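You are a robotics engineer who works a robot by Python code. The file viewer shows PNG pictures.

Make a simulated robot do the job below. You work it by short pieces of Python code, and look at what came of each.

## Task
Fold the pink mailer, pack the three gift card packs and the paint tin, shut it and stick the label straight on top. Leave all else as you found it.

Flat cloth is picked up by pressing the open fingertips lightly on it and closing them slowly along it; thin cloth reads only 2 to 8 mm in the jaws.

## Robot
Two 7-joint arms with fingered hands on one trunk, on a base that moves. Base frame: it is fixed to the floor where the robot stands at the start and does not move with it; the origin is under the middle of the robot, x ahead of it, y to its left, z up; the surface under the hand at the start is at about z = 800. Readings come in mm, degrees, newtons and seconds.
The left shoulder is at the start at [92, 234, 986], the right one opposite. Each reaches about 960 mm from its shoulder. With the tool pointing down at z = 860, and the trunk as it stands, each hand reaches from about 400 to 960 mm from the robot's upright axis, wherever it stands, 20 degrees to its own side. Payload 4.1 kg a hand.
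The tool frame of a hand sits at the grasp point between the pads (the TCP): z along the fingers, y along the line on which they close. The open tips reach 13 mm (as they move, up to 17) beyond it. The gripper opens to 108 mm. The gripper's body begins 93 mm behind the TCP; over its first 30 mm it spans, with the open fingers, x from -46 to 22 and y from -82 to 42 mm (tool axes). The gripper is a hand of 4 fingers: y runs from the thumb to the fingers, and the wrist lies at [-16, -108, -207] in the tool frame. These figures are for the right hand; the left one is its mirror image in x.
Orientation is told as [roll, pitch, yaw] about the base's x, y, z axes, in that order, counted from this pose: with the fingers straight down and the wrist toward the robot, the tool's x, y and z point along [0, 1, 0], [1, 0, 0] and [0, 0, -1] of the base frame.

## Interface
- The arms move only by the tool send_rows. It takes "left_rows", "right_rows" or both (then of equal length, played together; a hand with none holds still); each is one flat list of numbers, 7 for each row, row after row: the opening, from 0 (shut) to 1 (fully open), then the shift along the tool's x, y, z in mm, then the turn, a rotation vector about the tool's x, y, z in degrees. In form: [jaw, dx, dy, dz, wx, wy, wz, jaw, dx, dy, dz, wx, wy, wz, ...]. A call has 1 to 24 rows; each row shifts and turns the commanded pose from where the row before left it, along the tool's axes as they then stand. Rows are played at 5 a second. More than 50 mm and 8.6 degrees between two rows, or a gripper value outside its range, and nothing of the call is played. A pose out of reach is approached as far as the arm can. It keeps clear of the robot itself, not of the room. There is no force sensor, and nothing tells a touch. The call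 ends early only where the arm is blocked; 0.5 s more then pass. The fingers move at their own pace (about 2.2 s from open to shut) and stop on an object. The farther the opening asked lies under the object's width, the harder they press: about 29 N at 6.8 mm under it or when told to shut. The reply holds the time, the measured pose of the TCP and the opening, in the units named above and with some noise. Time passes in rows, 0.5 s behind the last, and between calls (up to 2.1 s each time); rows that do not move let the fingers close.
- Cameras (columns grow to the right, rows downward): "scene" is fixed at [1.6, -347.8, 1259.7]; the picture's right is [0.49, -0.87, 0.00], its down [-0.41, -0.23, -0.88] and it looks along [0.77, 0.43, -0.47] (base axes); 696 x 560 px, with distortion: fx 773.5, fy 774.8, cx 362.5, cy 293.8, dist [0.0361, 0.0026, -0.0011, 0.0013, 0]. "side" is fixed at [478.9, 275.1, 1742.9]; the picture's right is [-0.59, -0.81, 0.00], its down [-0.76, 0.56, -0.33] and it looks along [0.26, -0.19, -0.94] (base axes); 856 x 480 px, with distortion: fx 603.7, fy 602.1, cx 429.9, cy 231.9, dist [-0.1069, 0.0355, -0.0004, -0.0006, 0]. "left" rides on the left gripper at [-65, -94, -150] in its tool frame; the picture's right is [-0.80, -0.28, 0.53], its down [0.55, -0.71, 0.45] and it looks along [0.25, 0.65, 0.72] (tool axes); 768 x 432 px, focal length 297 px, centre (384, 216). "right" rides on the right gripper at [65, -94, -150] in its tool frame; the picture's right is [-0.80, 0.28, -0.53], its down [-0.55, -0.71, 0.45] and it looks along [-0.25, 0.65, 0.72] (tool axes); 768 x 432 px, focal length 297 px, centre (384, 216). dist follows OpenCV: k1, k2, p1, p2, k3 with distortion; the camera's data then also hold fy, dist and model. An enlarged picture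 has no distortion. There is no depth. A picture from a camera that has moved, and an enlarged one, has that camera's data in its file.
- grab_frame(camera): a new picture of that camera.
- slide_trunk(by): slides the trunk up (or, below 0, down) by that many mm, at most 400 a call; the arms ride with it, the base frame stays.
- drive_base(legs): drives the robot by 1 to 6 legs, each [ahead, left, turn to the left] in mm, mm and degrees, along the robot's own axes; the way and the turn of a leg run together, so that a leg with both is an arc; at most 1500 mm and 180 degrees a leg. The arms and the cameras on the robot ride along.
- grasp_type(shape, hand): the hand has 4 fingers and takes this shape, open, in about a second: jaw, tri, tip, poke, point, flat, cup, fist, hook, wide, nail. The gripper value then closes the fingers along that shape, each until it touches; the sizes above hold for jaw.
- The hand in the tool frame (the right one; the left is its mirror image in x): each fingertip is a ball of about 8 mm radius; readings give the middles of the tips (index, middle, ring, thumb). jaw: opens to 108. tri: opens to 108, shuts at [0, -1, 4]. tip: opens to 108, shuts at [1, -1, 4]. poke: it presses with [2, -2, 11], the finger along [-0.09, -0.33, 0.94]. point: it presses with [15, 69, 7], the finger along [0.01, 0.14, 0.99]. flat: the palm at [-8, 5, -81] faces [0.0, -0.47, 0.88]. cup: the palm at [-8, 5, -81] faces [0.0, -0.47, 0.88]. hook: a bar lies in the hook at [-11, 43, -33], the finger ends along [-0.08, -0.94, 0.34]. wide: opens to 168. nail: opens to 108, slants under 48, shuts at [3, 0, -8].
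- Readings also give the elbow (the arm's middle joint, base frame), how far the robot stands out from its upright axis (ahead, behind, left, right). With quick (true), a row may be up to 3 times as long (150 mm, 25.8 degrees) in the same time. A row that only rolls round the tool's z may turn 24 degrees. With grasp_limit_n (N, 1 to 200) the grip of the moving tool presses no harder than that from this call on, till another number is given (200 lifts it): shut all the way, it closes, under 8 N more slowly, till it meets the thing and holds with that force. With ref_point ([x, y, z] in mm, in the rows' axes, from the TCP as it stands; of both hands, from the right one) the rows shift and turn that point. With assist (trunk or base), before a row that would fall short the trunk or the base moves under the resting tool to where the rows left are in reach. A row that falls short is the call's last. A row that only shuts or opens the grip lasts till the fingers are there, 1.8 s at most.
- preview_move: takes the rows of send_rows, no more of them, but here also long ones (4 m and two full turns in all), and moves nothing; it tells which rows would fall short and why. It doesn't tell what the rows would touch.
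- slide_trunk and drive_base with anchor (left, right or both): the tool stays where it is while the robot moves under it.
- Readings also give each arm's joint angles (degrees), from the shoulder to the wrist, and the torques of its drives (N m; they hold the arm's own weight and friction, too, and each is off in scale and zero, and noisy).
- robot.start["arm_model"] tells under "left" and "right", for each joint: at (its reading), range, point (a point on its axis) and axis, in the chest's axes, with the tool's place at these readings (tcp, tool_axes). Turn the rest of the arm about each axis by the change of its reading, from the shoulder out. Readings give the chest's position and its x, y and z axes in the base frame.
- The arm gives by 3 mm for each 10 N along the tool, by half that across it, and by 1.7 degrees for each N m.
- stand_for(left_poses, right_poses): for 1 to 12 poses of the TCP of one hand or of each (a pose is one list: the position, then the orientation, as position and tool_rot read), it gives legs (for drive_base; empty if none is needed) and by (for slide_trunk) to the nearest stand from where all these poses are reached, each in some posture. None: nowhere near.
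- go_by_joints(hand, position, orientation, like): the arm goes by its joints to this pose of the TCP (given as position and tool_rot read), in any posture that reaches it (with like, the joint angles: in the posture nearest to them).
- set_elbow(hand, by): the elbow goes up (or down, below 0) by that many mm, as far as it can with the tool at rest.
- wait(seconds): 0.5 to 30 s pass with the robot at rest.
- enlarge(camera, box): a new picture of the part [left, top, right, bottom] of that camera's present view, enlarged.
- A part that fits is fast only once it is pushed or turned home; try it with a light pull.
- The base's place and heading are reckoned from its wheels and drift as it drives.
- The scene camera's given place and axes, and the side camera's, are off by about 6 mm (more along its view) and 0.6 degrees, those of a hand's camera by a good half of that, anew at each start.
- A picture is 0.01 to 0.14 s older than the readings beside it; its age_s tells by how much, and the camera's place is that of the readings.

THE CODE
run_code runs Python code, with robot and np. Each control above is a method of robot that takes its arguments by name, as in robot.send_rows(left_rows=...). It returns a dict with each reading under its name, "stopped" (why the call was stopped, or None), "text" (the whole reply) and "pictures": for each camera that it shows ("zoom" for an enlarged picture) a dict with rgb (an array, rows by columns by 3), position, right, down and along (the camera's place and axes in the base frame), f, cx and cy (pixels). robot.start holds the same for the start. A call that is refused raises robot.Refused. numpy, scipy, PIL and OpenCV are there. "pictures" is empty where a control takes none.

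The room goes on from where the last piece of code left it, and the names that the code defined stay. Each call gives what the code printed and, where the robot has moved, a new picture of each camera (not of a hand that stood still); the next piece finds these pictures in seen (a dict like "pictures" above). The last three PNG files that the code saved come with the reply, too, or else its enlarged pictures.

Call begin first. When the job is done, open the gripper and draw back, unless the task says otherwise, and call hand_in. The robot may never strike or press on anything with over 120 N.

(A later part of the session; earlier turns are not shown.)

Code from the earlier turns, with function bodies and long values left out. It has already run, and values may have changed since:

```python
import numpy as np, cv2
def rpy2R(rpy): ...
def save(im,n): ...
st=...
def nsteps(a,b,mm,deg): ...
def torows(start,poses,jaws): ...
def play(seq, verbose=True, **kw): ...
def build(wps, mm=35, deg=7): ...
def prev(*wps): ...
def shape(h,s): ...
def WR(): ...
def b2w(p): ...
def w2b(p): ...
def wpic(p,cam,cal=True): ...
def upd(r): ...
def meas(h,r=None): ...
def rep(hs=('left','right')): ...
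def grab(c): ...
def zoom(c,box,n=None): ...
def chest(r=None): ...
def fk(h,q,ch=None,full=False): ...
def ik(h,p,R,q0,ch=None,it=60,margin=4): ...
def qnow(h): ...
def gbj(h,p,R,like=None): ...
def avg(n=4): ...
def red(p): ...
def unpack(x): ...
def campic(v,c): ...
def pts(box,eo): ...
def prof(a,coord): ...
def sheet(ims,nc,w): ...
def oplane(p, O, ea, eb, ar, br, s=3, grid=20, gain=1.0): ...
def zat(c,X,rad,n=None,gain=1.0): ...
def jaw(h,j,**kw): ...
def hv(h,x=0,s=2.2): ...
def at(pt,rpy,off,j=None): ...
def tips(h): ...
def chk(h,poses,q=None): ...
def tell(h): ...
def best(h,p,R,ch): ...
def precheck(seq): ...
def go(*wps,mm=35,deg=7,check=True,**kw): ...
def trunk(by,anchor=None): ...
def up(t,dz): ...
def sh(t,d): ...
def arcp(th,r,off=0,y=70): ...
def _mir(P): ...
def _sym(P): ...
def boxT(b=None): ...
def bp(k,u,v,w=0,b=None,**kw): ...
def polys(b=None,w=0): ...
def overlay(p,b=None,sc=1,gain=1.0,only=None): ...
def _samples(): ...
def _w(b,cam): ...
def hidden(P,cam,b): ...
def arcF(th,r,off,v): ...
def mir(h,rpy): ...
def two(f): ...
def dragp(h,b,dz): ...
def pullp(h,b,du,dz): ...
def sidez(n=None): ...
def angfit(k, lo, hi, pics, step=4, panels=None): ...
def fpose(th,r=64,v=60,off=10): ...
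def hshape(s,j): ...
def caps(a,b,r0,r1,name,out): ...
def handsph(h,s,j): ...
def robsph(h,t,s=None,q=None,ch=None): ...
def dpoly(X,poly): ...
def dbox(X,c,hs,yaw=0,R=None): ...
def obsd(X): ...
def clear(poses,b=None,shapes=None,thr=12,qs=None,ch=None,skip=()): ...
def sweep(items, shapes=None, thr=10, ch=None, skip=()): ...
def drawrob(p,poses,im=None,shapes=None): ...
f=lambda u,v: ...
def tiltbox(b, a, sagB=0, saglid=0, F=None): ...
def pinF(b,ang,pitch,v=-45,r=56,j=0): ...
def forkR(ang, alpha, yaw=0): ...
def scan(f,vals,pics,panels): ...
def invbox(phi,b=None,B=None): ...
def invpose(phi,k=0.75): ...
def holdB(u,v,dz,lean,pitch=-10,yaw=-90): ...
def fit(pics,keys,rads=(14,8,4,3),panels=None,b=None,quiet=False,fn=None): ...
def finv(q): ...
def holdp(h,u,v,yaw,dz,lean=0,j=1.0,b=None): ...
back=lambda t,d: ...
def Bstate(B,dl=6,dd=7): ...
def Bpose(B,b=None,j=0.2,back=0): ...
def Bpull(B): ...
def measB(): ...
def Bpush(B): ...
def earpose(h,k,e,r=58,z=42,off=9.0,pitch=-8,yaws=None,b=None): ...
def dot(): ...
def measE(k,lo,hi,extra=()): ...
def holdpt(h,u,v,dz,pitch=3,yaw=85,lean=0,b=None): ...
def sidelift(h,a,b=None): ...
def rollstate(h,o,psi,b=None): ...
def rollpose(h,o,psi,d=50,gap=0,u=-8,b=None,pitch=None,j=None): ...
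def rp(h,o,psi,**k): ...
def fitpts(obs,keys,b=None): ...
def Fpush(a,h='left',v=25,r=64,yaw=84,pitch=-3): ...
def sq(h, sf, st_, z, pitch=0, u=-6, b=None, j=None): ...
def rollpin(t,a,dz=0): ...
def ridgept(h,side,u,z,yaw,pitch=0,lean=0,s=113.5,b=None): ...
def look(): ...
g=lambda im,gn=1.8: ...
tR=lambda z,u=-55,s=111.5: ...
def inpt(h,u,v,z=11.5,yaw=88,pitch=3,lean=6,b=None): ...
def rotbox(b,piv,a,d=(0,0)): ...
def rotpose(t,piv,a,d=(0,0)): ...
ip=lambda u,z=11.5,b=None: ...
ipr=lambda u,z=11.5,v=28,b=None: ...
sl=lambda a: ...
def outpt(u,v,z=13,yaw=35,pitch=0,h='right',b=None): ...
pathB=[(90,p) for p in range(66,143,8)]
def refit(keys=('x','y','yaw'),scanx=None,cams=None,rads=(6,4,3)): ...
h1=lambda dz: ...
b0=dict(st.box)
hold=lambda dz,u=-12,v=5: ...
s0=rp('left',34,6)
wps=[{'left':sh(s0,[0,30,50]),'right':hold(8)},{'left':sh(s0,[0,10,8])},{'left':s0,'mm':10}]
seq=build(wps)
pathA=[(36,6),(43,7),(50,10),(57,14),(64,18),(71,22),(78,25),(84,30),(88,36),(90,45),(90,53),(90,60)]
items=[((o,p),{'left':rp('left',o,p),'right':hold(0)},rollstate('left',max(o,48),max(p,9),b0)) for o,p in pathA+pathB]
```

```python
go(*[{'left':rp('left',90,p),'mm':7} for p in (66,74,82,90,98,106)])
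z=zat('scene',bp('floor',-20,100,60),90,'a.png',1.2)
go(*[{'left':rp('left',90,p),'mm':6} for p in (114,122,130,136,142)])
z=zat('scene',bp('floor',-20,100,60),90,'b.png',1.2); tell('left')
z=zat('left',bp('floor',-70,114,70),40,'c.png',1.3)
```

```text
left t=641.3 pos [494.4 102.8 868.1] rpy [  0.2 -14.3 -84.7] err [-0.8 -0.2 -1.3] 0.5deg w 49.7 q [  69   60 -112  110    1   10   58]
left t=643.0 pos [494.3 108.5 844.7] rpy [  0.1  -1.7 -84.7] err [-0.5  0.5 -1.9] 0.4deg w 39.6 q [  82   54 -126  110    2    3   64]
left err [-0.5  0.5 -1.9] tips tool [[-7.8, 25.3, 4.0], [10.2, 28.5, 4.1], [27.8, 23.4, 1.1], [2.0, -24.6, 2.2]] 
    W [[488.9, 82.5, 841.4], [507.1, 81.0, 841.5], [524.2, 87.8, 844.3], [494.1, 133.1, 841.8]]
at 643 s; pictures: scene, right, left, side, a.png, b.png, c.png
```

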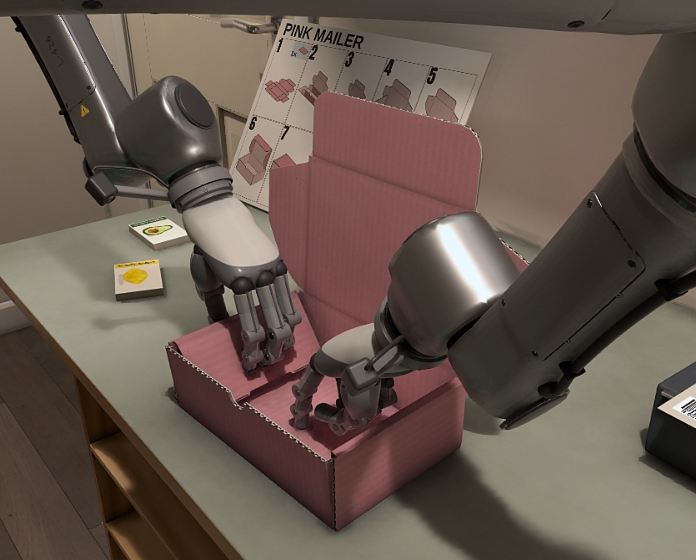

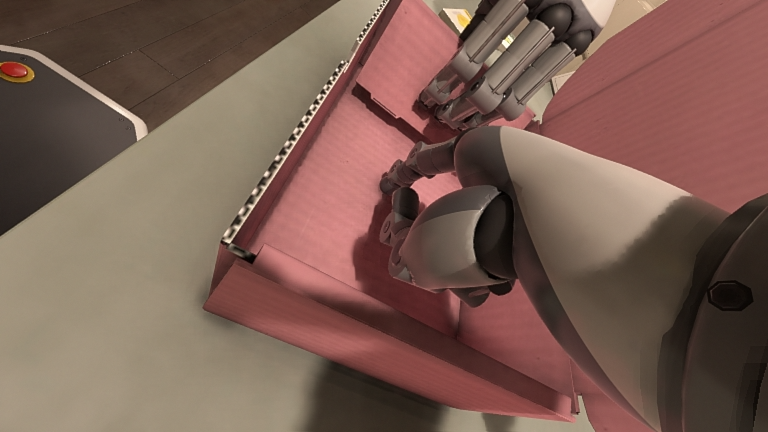

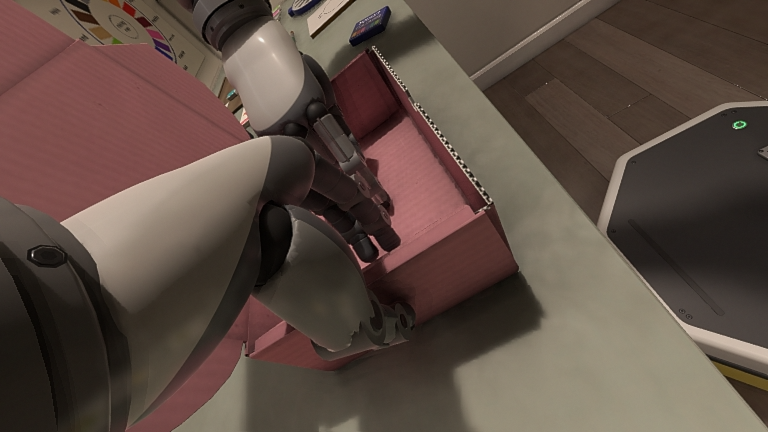

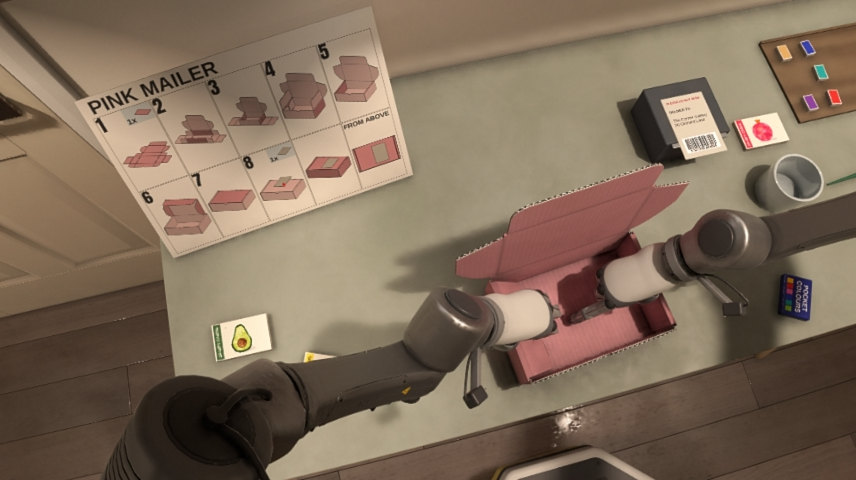

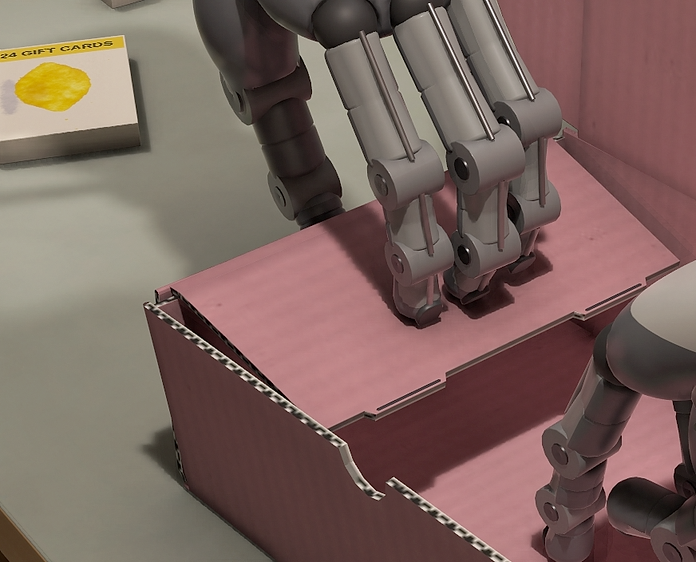

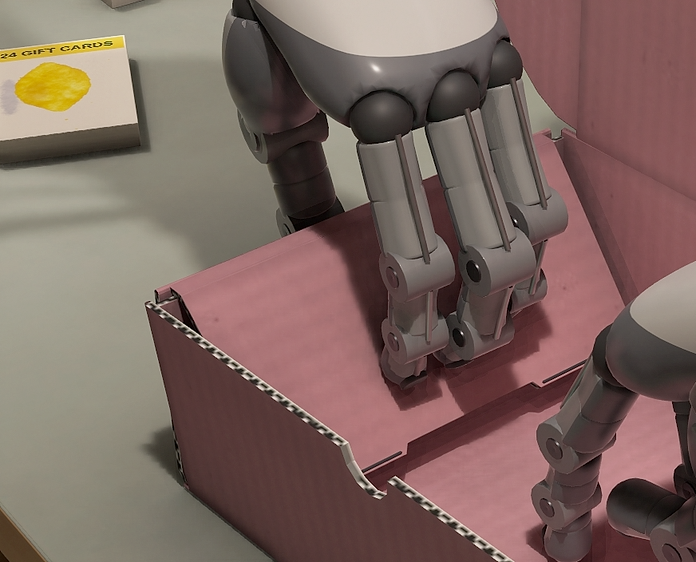

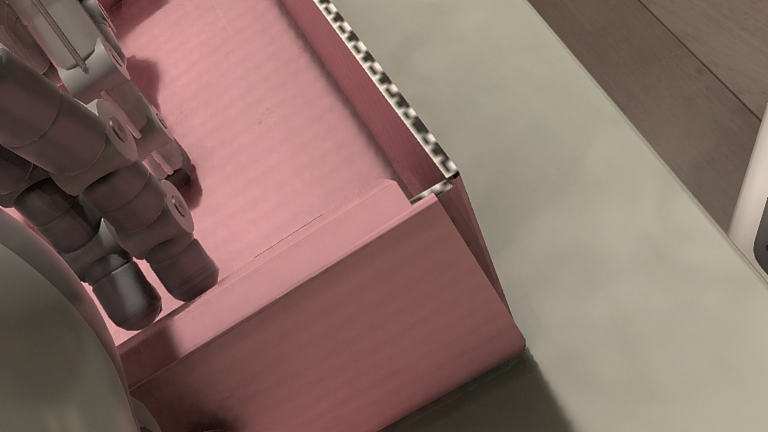

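```python
ims=[]
for sf,z_,pt in ((80,38,1),(88,36,3),(96,35,4)):
    go({'left':sq('left',sf,128,z_,pt),'mm':3,'n':3}); upd(robot.wait(seconds=0.5)); print(st.last['left_fingertips'])
    ims.append(zat('right',bp('floor',-40,100,25),45)['rgb']); ims.append(zat('scene',bp('floor',-50,108,55),45)['rgb'][:392])
save(sheet([g(i,1.3) for i in ims],2,700),'a.png')
```

```text
left t=644.2 pos [495.8 113.4 842.3] rpy [ -0.1   1.  -84.9] err [-0.8  2.5 -0.8] 0.2deg w 31.3 q [  85   52 -130  110    3    2   66]
[[-9.9, 21.0, 3.5], [9.9, 23.9, 3.9], [28.7, 21.6, -0.2], [1.3, -23.1, 2.9]]
left t=646.0 pos [496.2 118.  839.5] rpy [  0.    3.  -84.8] err [-0.   3.2 -1.6] 0.2deg w 23.0 q [  87   51 -132  110    3    1   66]
[[-9.3, 18.8, 3.9], [9.3, 19.8, 4.3], [27.5, 19.0, 0.6], [0.7, -19.0, 2.8]]
left t=647.7 pos [495.1 118.2 840.3] rpy [  0.2   3.7 -84.8] err [-0.8 -0.5  0.2] 0.4deg w 18.2 q [  87   50 -133  110    3    1   67]
[[-9.0, 16.7, 3.7], [10.1, 18.5, 4.2], [27.9, 17.2, -0.1], [-0.7, -16.9, 2.4]]
at 648 s; pictures: scene, right, left, side, a.png
```

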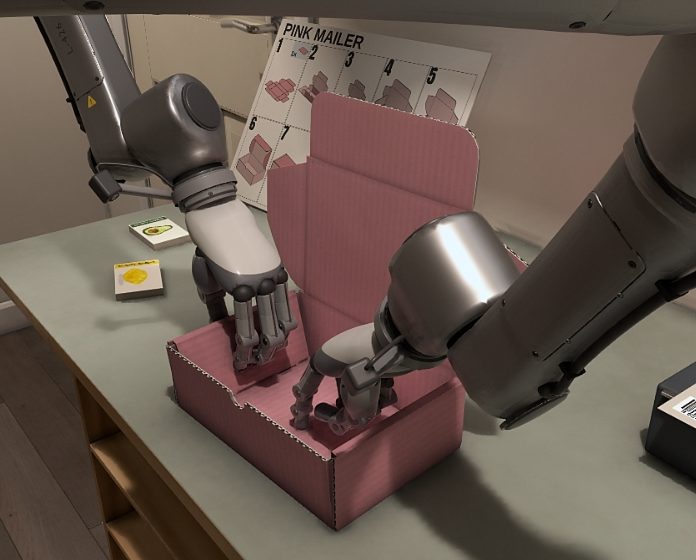

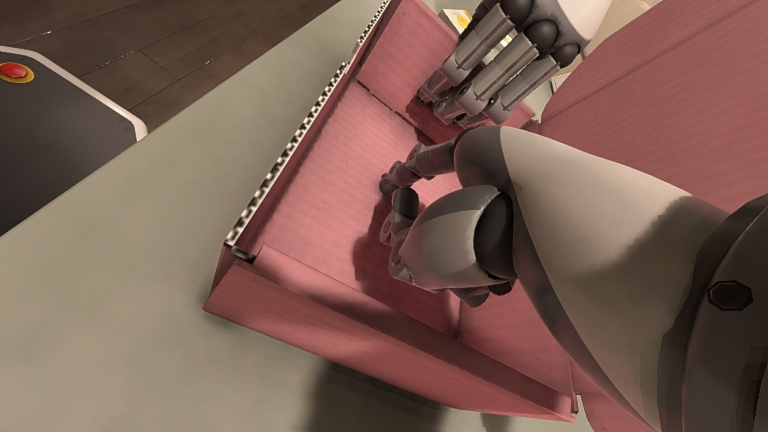

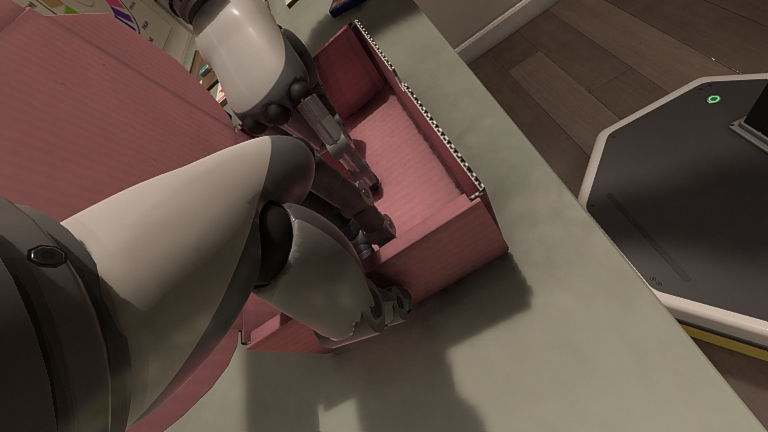

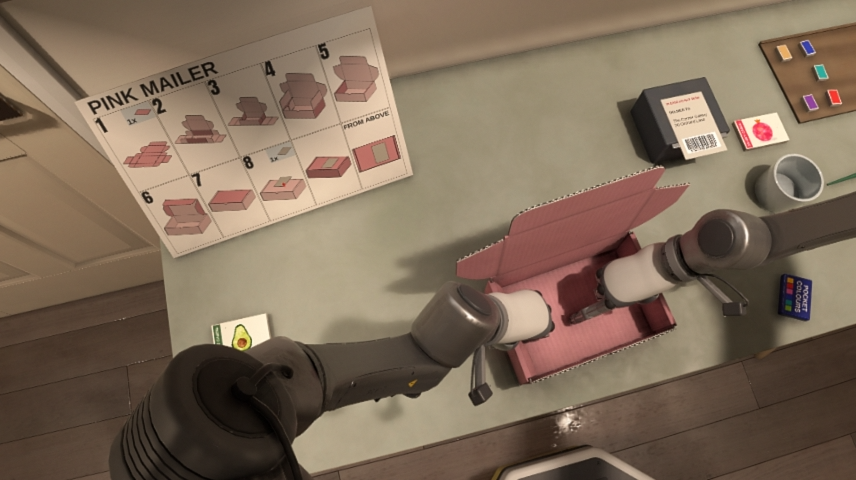

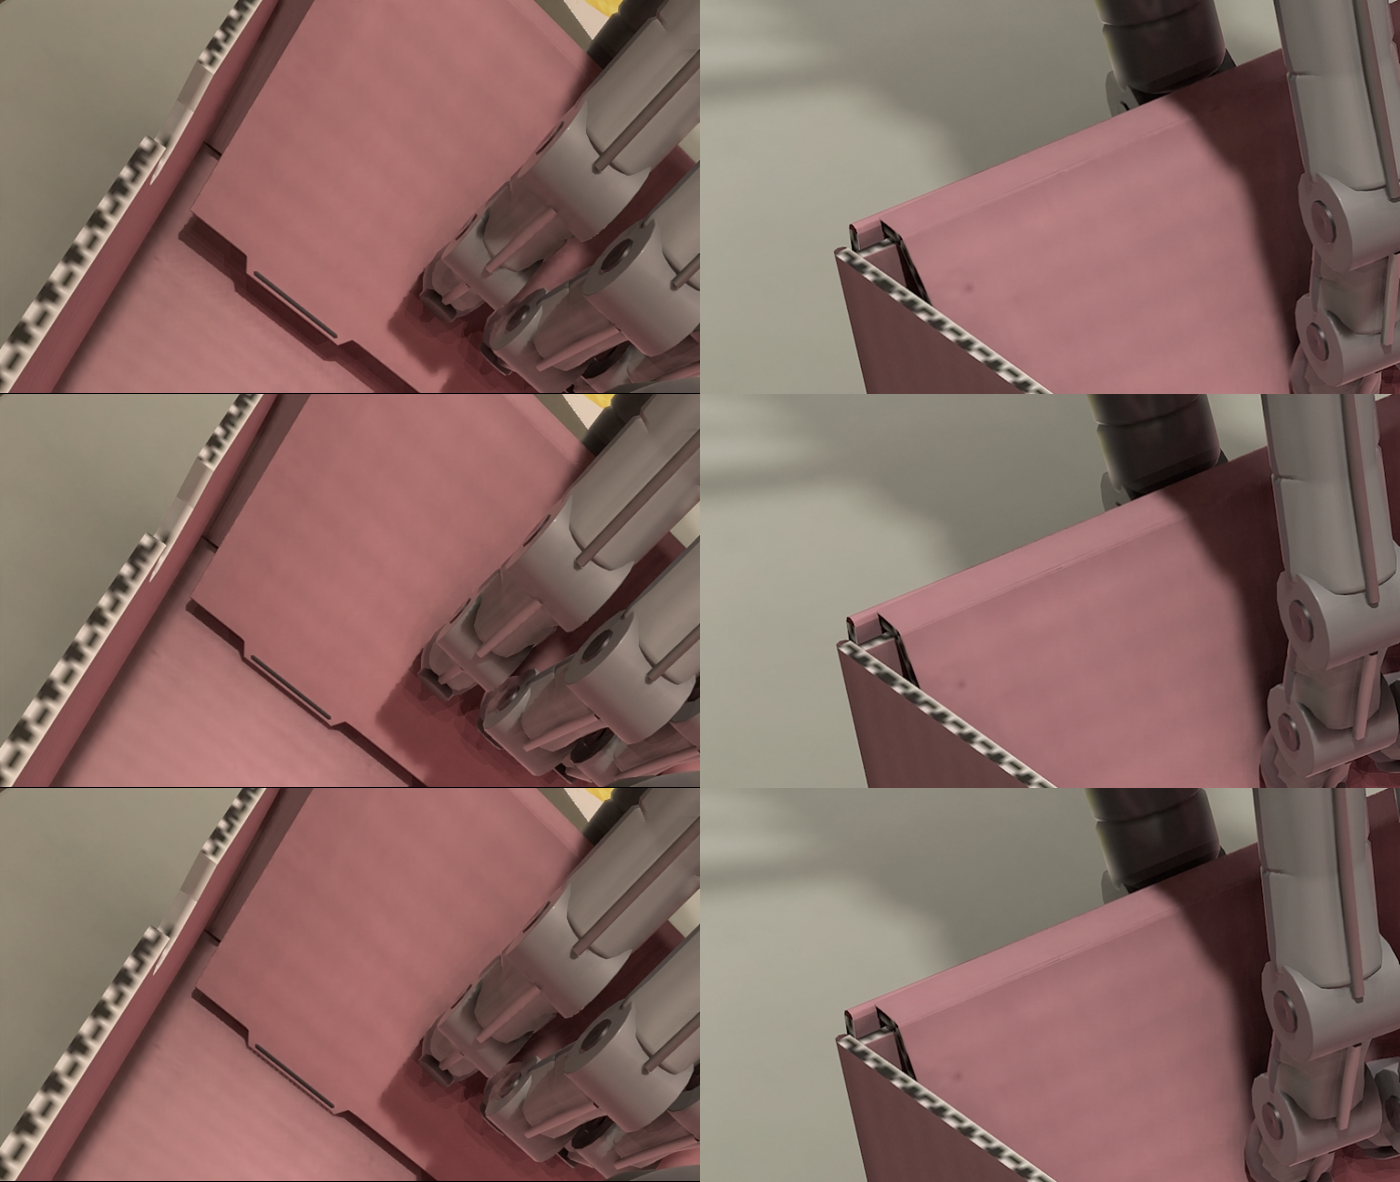

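```python
ims=[]
go({'left':sq('left',99,128,35,4,j=0.10),'mm':2,'n':3},grasp_limit_n=12); upd(robot.wait(seconds=1)); print(st.last['left_fingertips'])
ims.append(zat('right',bp('floor',-40,100,25),45)['rgb']); ims.append(zat('scene',bp('floor',-50,108,55),45)['rgb'][:392])
go({'left':sq('left',101.4,128,35,4,j=0.0),'mm':2,'n':3},grasp_limit_n=12); upd(robot.wait(seconds=1.5)); print(st.last['left_fingertips'])
ims.append(zat('right',bp('floor',-40,100,25),45)['rgb']); ims.append(zat('scene',bp('floor',-50,108,55),45)['rgb'][:392])
save(sheet([g(i,1.3) for i in ims],2,700),'a.png')
```

```text
left t=649.3 pos [494.4 119.6 838.6] rpy [  0.1   3.7 -84.8] err [-1.4 -0.7 -1.5] 0.4deg w 21.3 q [  87   50 -133  110    3    1   67]
[[-9.0, 16.7, 3.7], [9.1, 17.8, 4.0], [27.9, 17.2, -0.1], [-0.7, -16.9, 2.4]]
left t=651.4 pos [494.5 119.9 838.9] rpy [  0.1   3.7 -84.9] err [-1.1 -1.5 -1.2] 0.3deg w 20.4 q [  87   50 -133  110    3    1   67]
[[-8.6, 17.6, 5.0], [9.1, 17.8, 4.0], [27.7, 16.8, 0.0], [-0.7, -16.9, 2.4]]
at 653 s; pictures: scene, right, side, a.png
```

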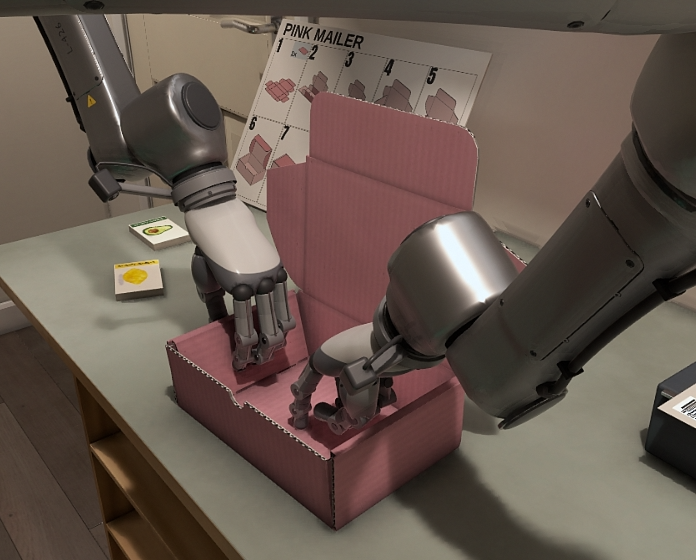

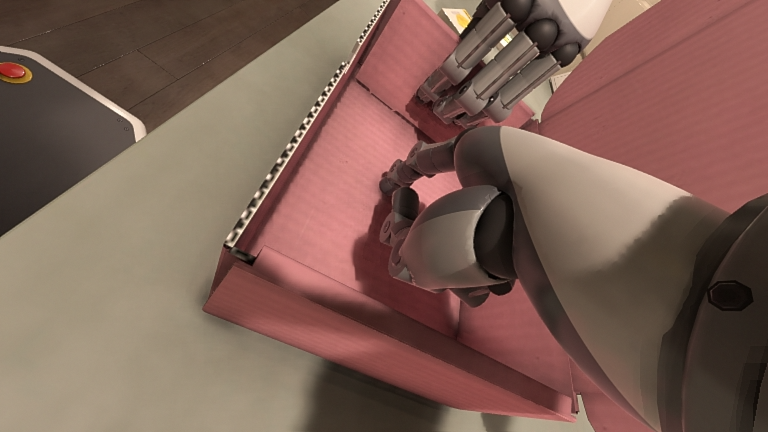

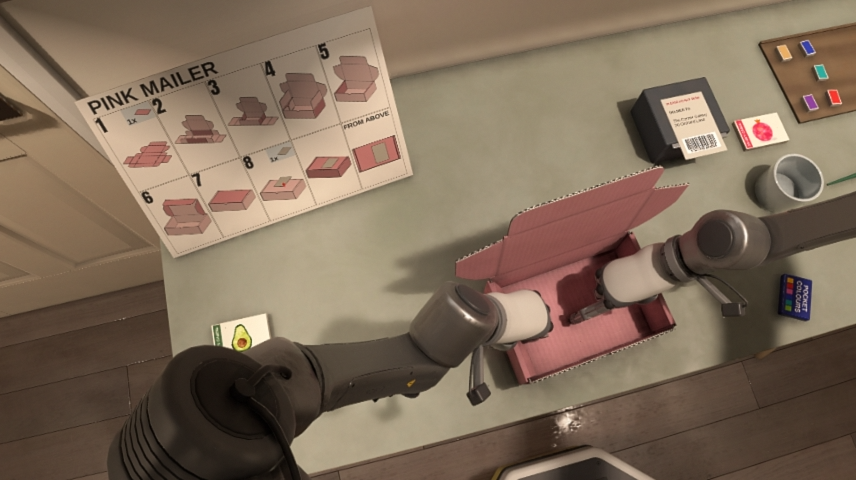

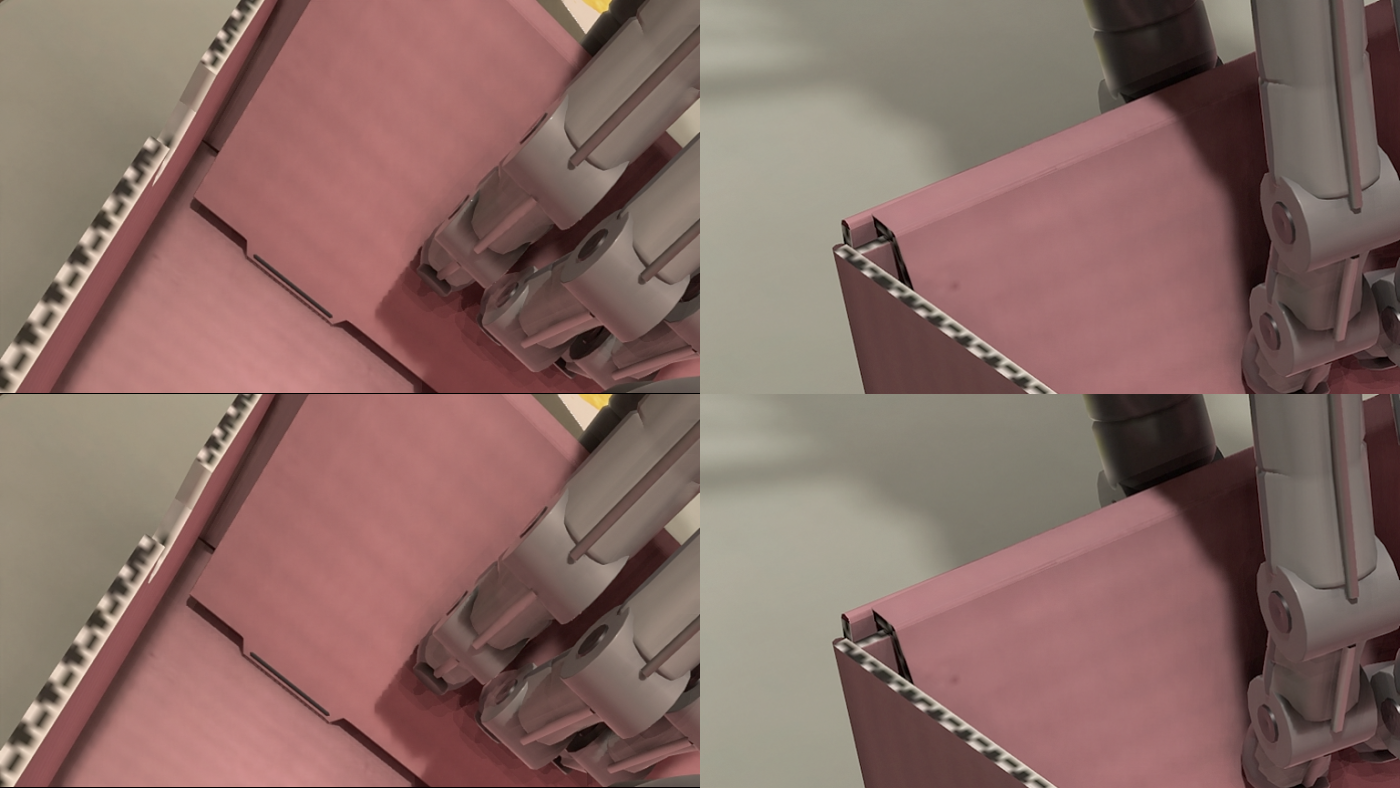

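```python
ims=[]
t=st.cmd['left']; Pth=t[0]+t[1]@np.array([0,-10,3.])
def rolled(pitch,dz=0,ds=0):
    R=rpy2R([0,pitch,b0['yaw']-90]); n=boxT(b0)['floor'][0][:,1]
    return at(Pth+[0,0,dz]+n*ds,R,[0,-10,3.],0.0)
for pt,dz,ds in ((-2,0.5,0.5),(-8,1,1.5)):
    go({'left':rolled(pt,dz,ds),'deg':2},grasp_limit_n=20); upd(robot.wait(seconds=1)); print(st.last['left_fingertips'],st.last['left_gripper_width'])
    ims.append(zat('right',bp('floor',-40,100,25),45)['rgb']); ims.append(zat('scene',bp('floor',-50,108,55),45)['rgb'][:392])
save(sheet([g(i,1.3) for i in ims],2,700),'a.png')
```

```text
left t=654.0 pos [494.9 121.9 840.3] rpy [  0.   -1.8 -84.9] err [-0.7 -0.3 -1.3] 0.2deg w 19.4 q [  81   55 -126  109    2    4   63]
[[-9.3, 15.6, 4.0], [9.1, 16.7, 3.9], [26.2, 15.7, -0.4], [0.8, -12.9, 1.4]] 19.2
left t=656.1 pos [493.9 123.8 840.6] rpy [ -0.2  -7.5 -84.8] err [-1.5  0.1 -2.5] 0.6deg w 18.9 q [  74   58 -119  108    1    8   59]
[[-9.2, 15.2, 4.8], [9.1, 15.2, 2.8], [27.0, 15.1, -1.8], [-0.4, -12.1, 1.5]] 17.0
at 657 s; pictures: scene, left, side, a.png
```

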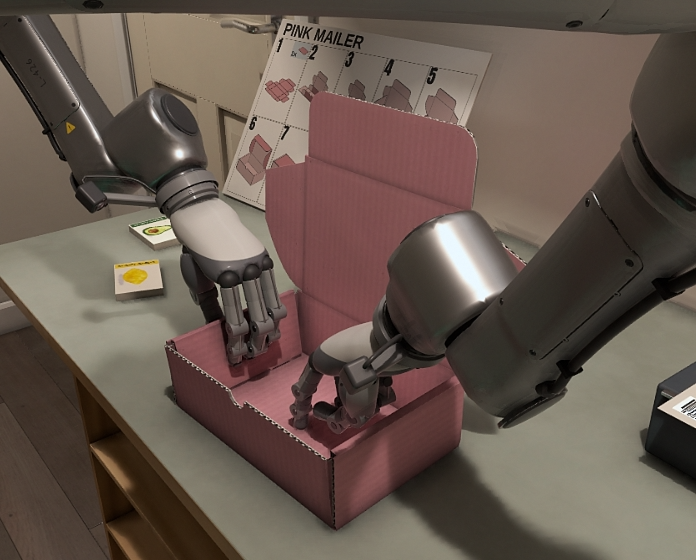

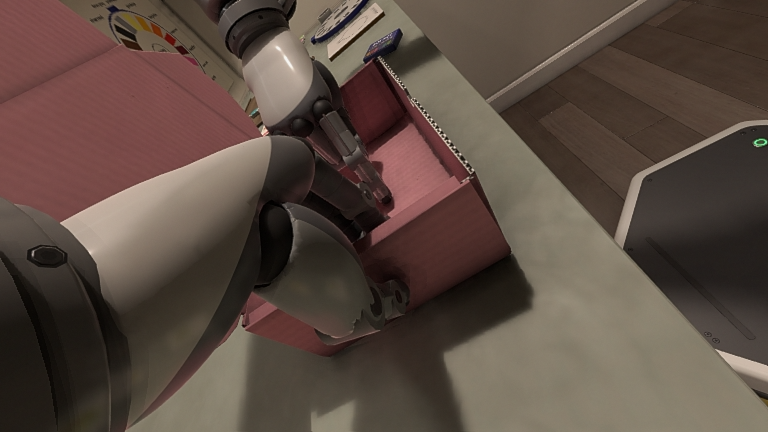

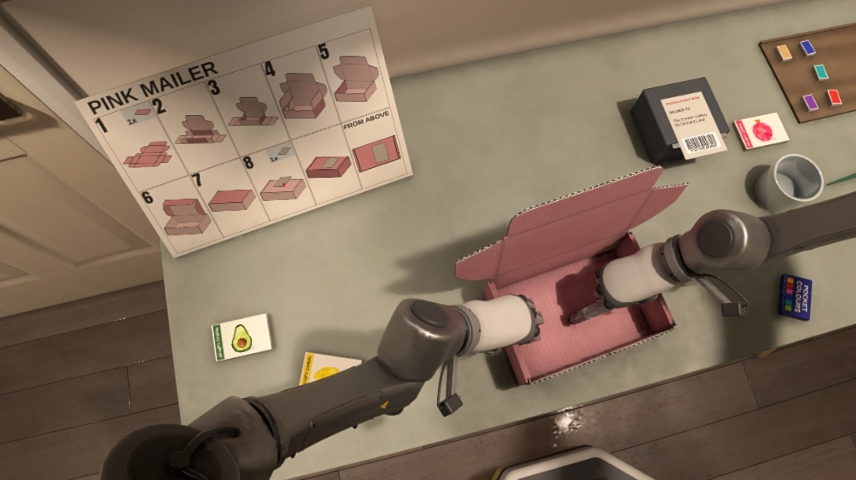

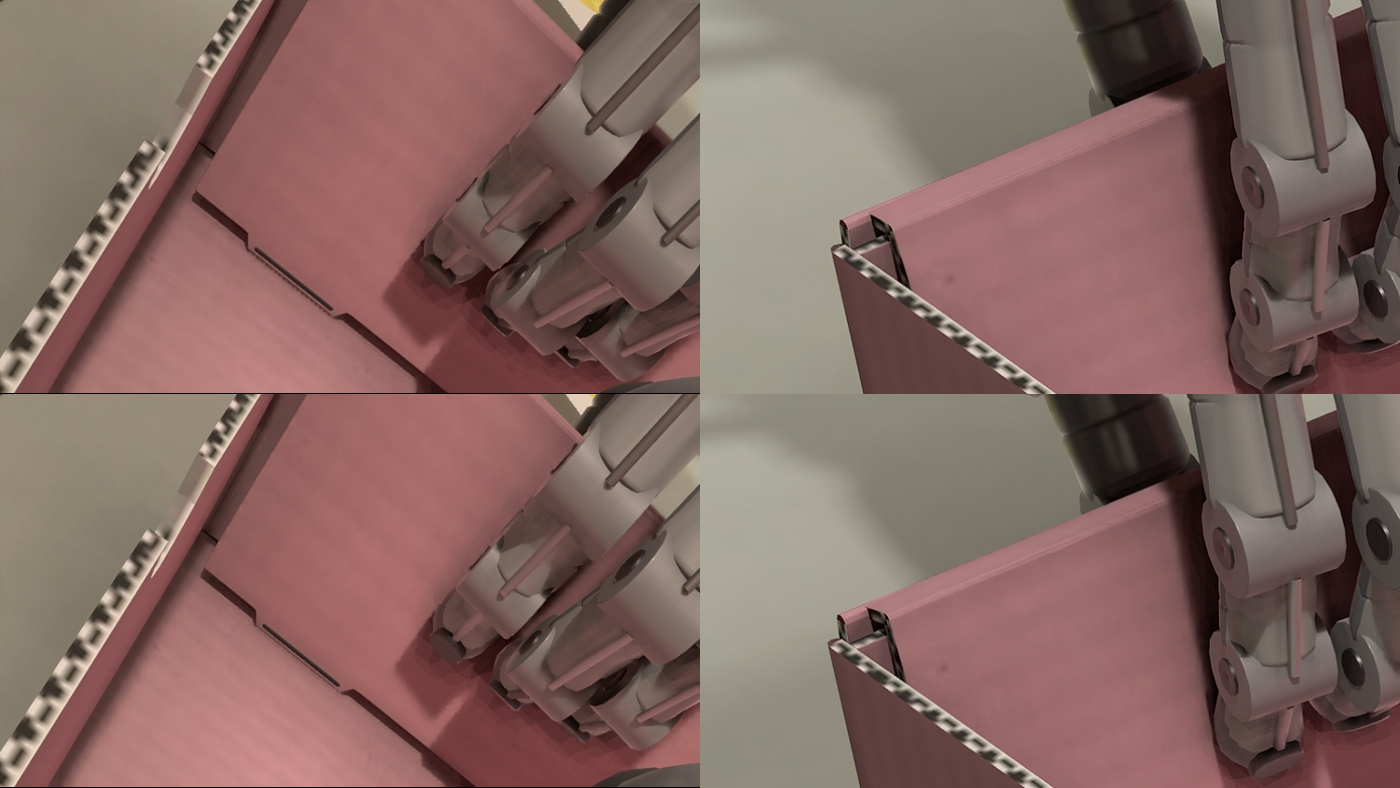

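```python
ims=[]
for pt,dz,ds,lim in ((-12,1.5,2,20),(-14,2,2,30)):
    go({'left':rolled(pt,dz,ds),'deg':2},grasp_limit_n=lim); upd(robot.wait(seconds=1.5)); print(st.last['left_fingertips'],st.last['left_gripper_width'])
    ims.append(zat('right',bp('floor',-40,100,25),45)['rgb']); ims.append(zat('scene',bp('floor',-50,108,55),45)['rgb'][:392])
save(sheet([g(i,1.3) for i in ims],2,700),'a.png')
```

```text
left t=658.0 pos [495.1 124.6 839.7] rpy [  0.  -11.6 -84.9] err [-0.3  0.1 -4.6] 0.4deg w 16.0 q [  69   60 -114  107    1   11   56]
[[-9.7, 13.0, 3.3], [8.1, 13.5, 2.6], [26.9, 14.6, -1.4], [-0.6, -10.0, 1.1]] 13.5
left t=660.3 pos [495.8 125.5 841.5] rpy [ -0.2 -13.7 -84.8] err [ 0.4  0.9 -3.6] 0.4deg w 10.4 q [  66   61 -112  106    1   13   55]
[[-10.3, 9.2, 3.6], [7.9, 12.0, 2.5], [26.8, 13.5, -2.8], [-1.3, -8.8, 1.3]] 9.2
at 662 s; pictures: scene, right, left, side, a.png
```

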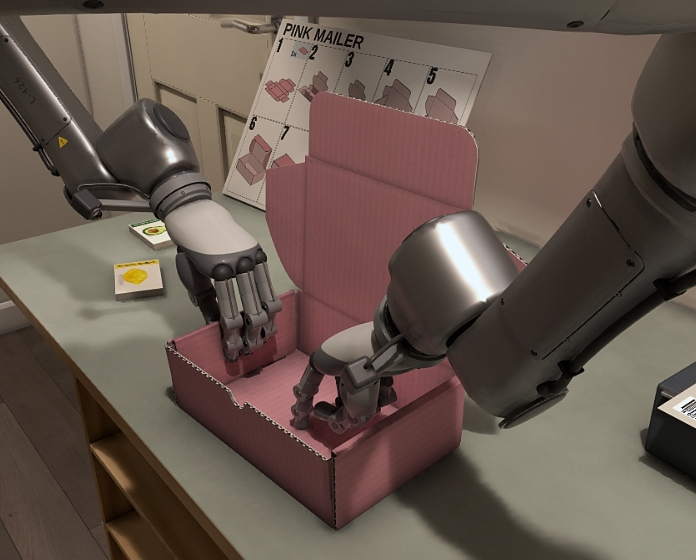

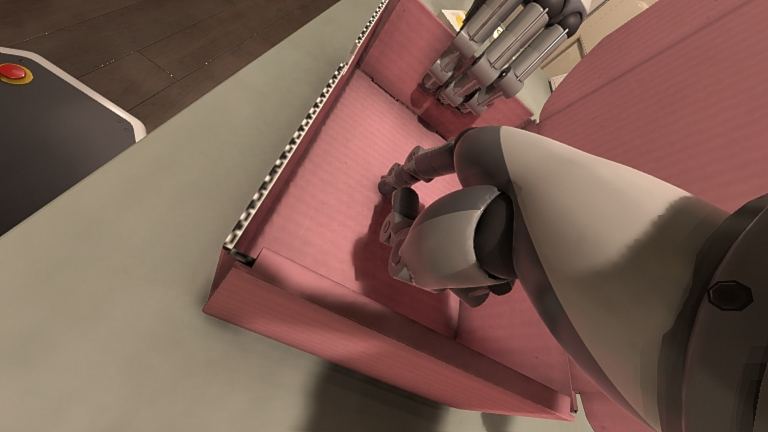

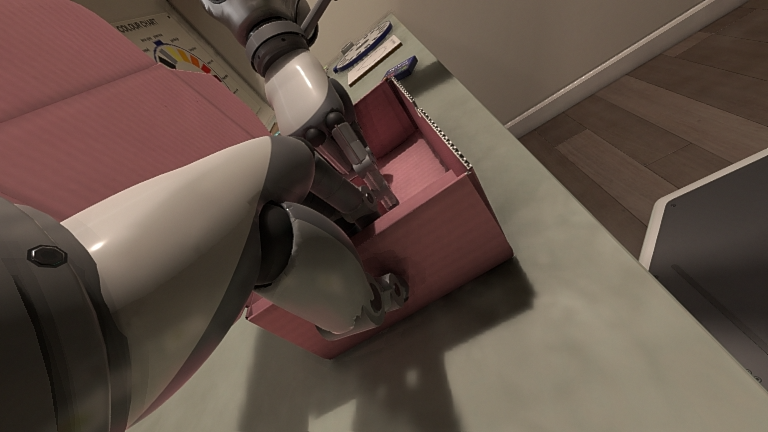

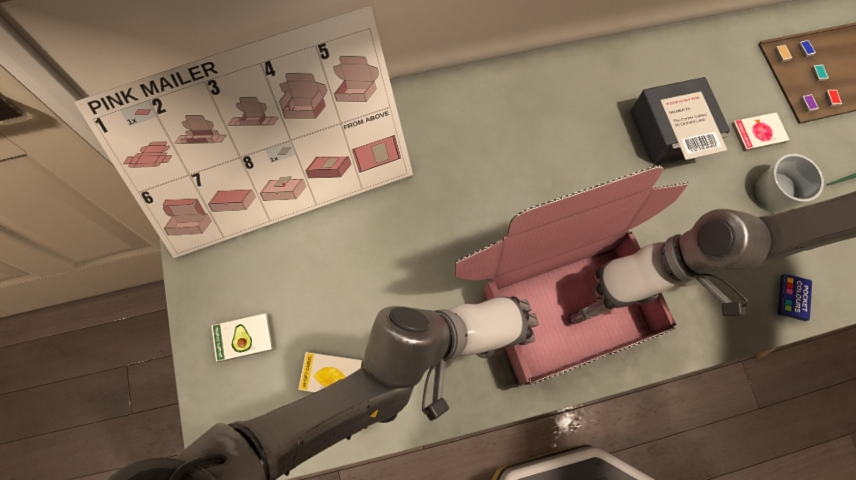

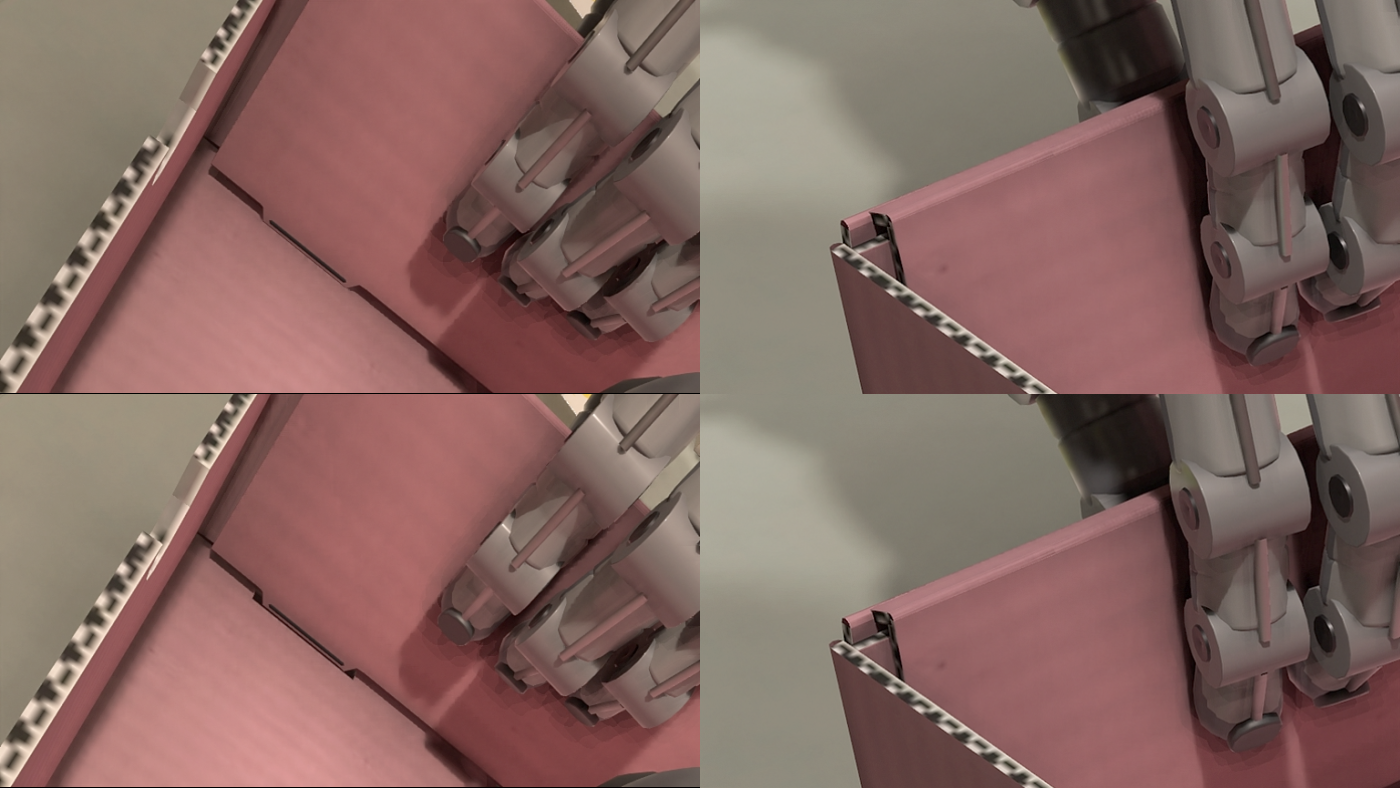

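```python
ims=[zat('right',bp('floor',-40,110,5),22)['rgb']]
go({'left':rolled(-4,-1,2),'deg':2},{'left':rolled(6,-3,2),'deg':2}); upd(robot.wait(seconds=1)); print(st.last['left_fingertips'],st.last['left_gripper_width'])
ims.append(zat('right',bp('floor',-40,110,5),22)['rgb'])
jaw('left',0.0,grasp_limit_n=4,verbose=False); upd(robot.wait(seconds=2)); print(st.last['left_fingertips'],st.last['left_gripper_width'])
ims.append(zat('right',bp('floor',-40,110,5),22)['rgb'])
ims.append(zat('scene',bp('floor',-70,112,65),22)['rgb'][:392])
save(sheet([g(i,1.4) for i in ims],2,700),'a.png')
```

```text
left t=664.3 pos [495.1 123.3 838.8] rpy [  0.1   5.6 -84.8] err [-0.4 -0.1  2.1] 0.5deg w 9.5 q [  89   49 -135  110    4    0   68]
[[-9.6, 9.8, 3.3], [9.3, 9.9, 1.8], [26.5, 10.8, -1.7], [-0.7, -9.5, 2.6]] 9.5
[[-10.0, 12.3, 3.6], [9.5, 11.3, 3.9], [27.0, 13.0, 0.2], [-0.9, -10.9, 2.2]] 7.7
at 668 s; pictures: scene, left, side, a.png
```

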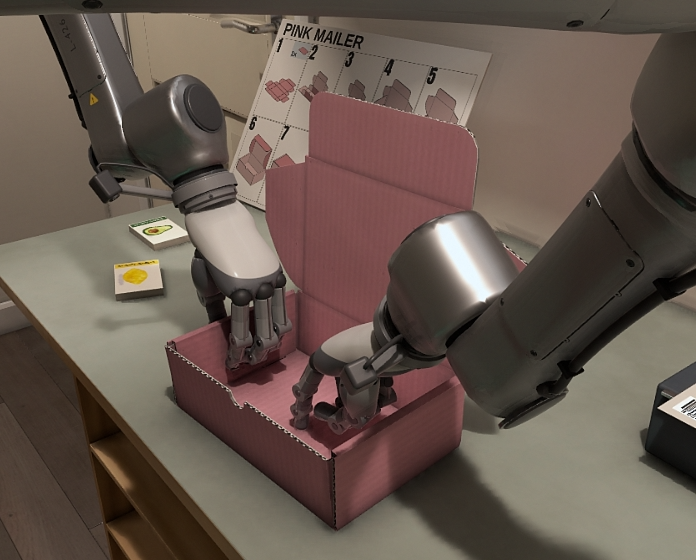

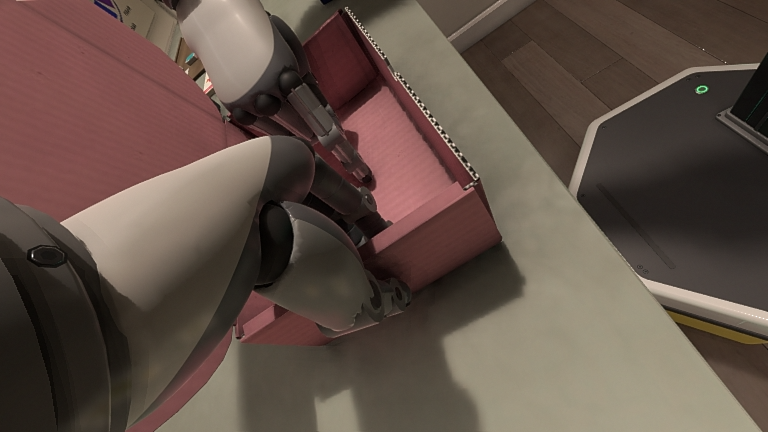

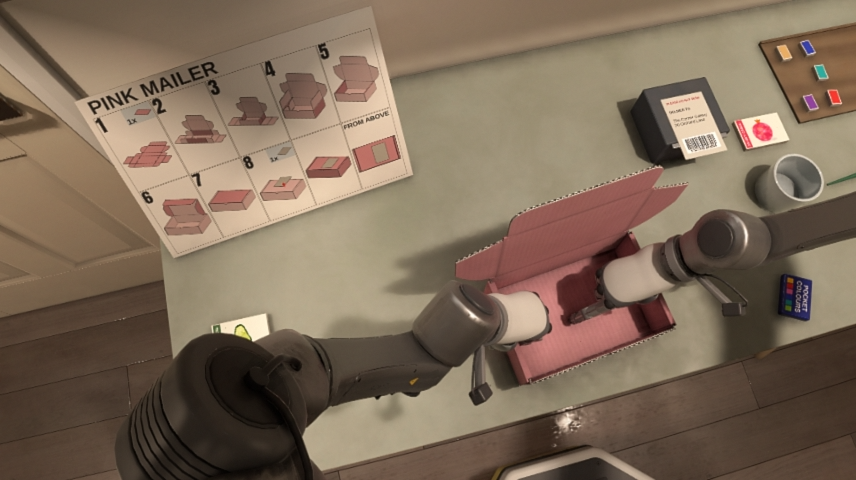

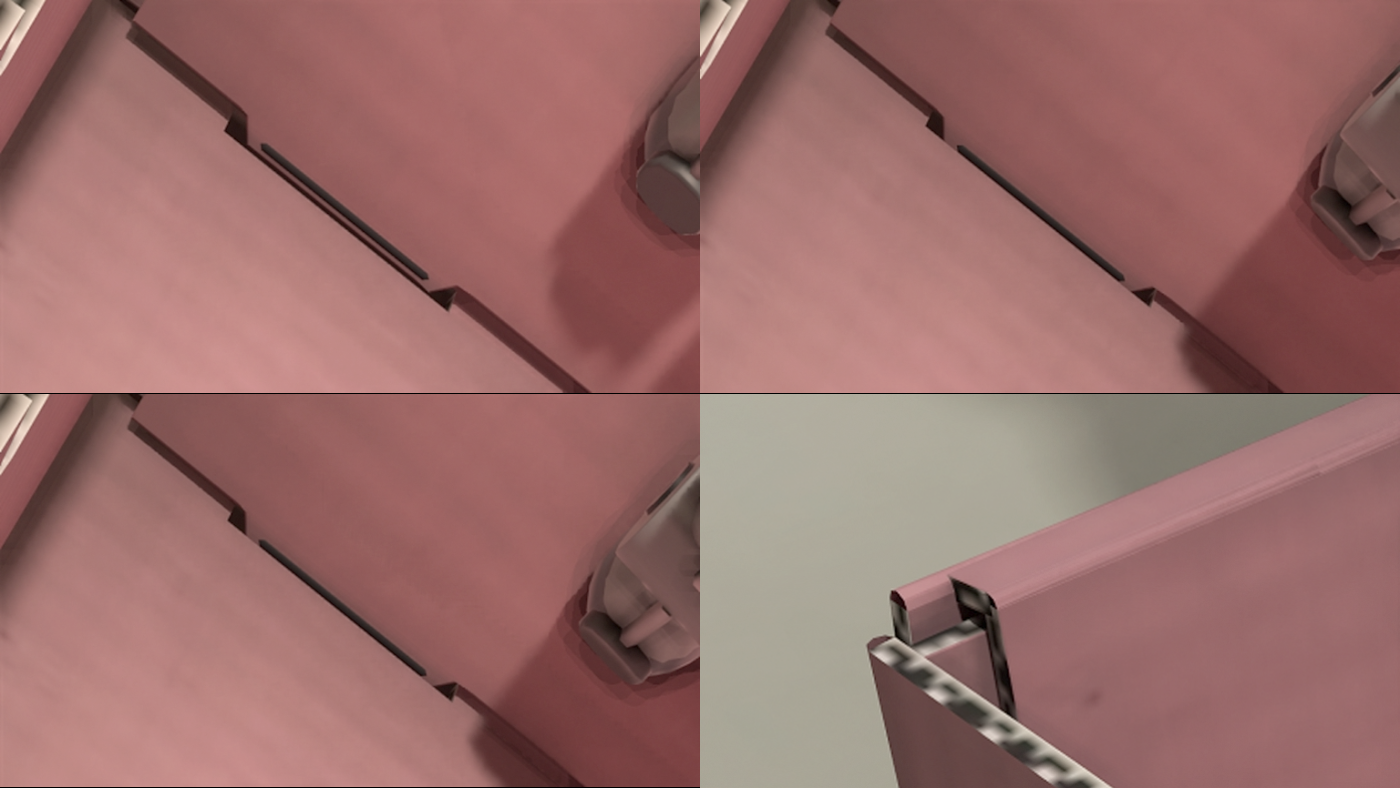

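```python
ims=[]
go({'left':rolled(4,-1,1.5),'deg':2},verbose=False)
for j in (0.11,0.15,0.19,0.3):
    jaw('left',j,verbose=False); upd(robot.wait(seconds=0.5)); print(j,st.last['left_gripper_width'],st.last['left_fingertips'])
    ims.append(zat('right',bp('floor',-40,110,5),22)['rgb'])
save(sheet([g(i,1.4) for i in ims],2,700),'a.png')
```

```text
0.11 10.3 [[-8.7, 13.3, 5.1], [9.1, 14.5, 4.2], [27.9, 12.8, 0.6], [0.1, -12.4, 2.4]]
0.15 15.9 [[-8.5, 15.2, 3.8], [9.6, 16.2, 4.8], [26.7, 16.0, 0.6], [0.2, -17.3, 2.5]]
0.19 19.4 [[-8.3, 17.0, 5.7], [9.2, 18.4, 4.2], [27.6, 17.7, -0.3], [1.4, -18.4, 3.6]]
0.3 31.0 [[-8.1, 22.7, 3.8], [9.5, 22.6, 4.2], [26.8, 24.4, -0.4], [2.0, -25.5, 2.7]]
at 674 s; pictures: scene, right, left, side, a.png
```

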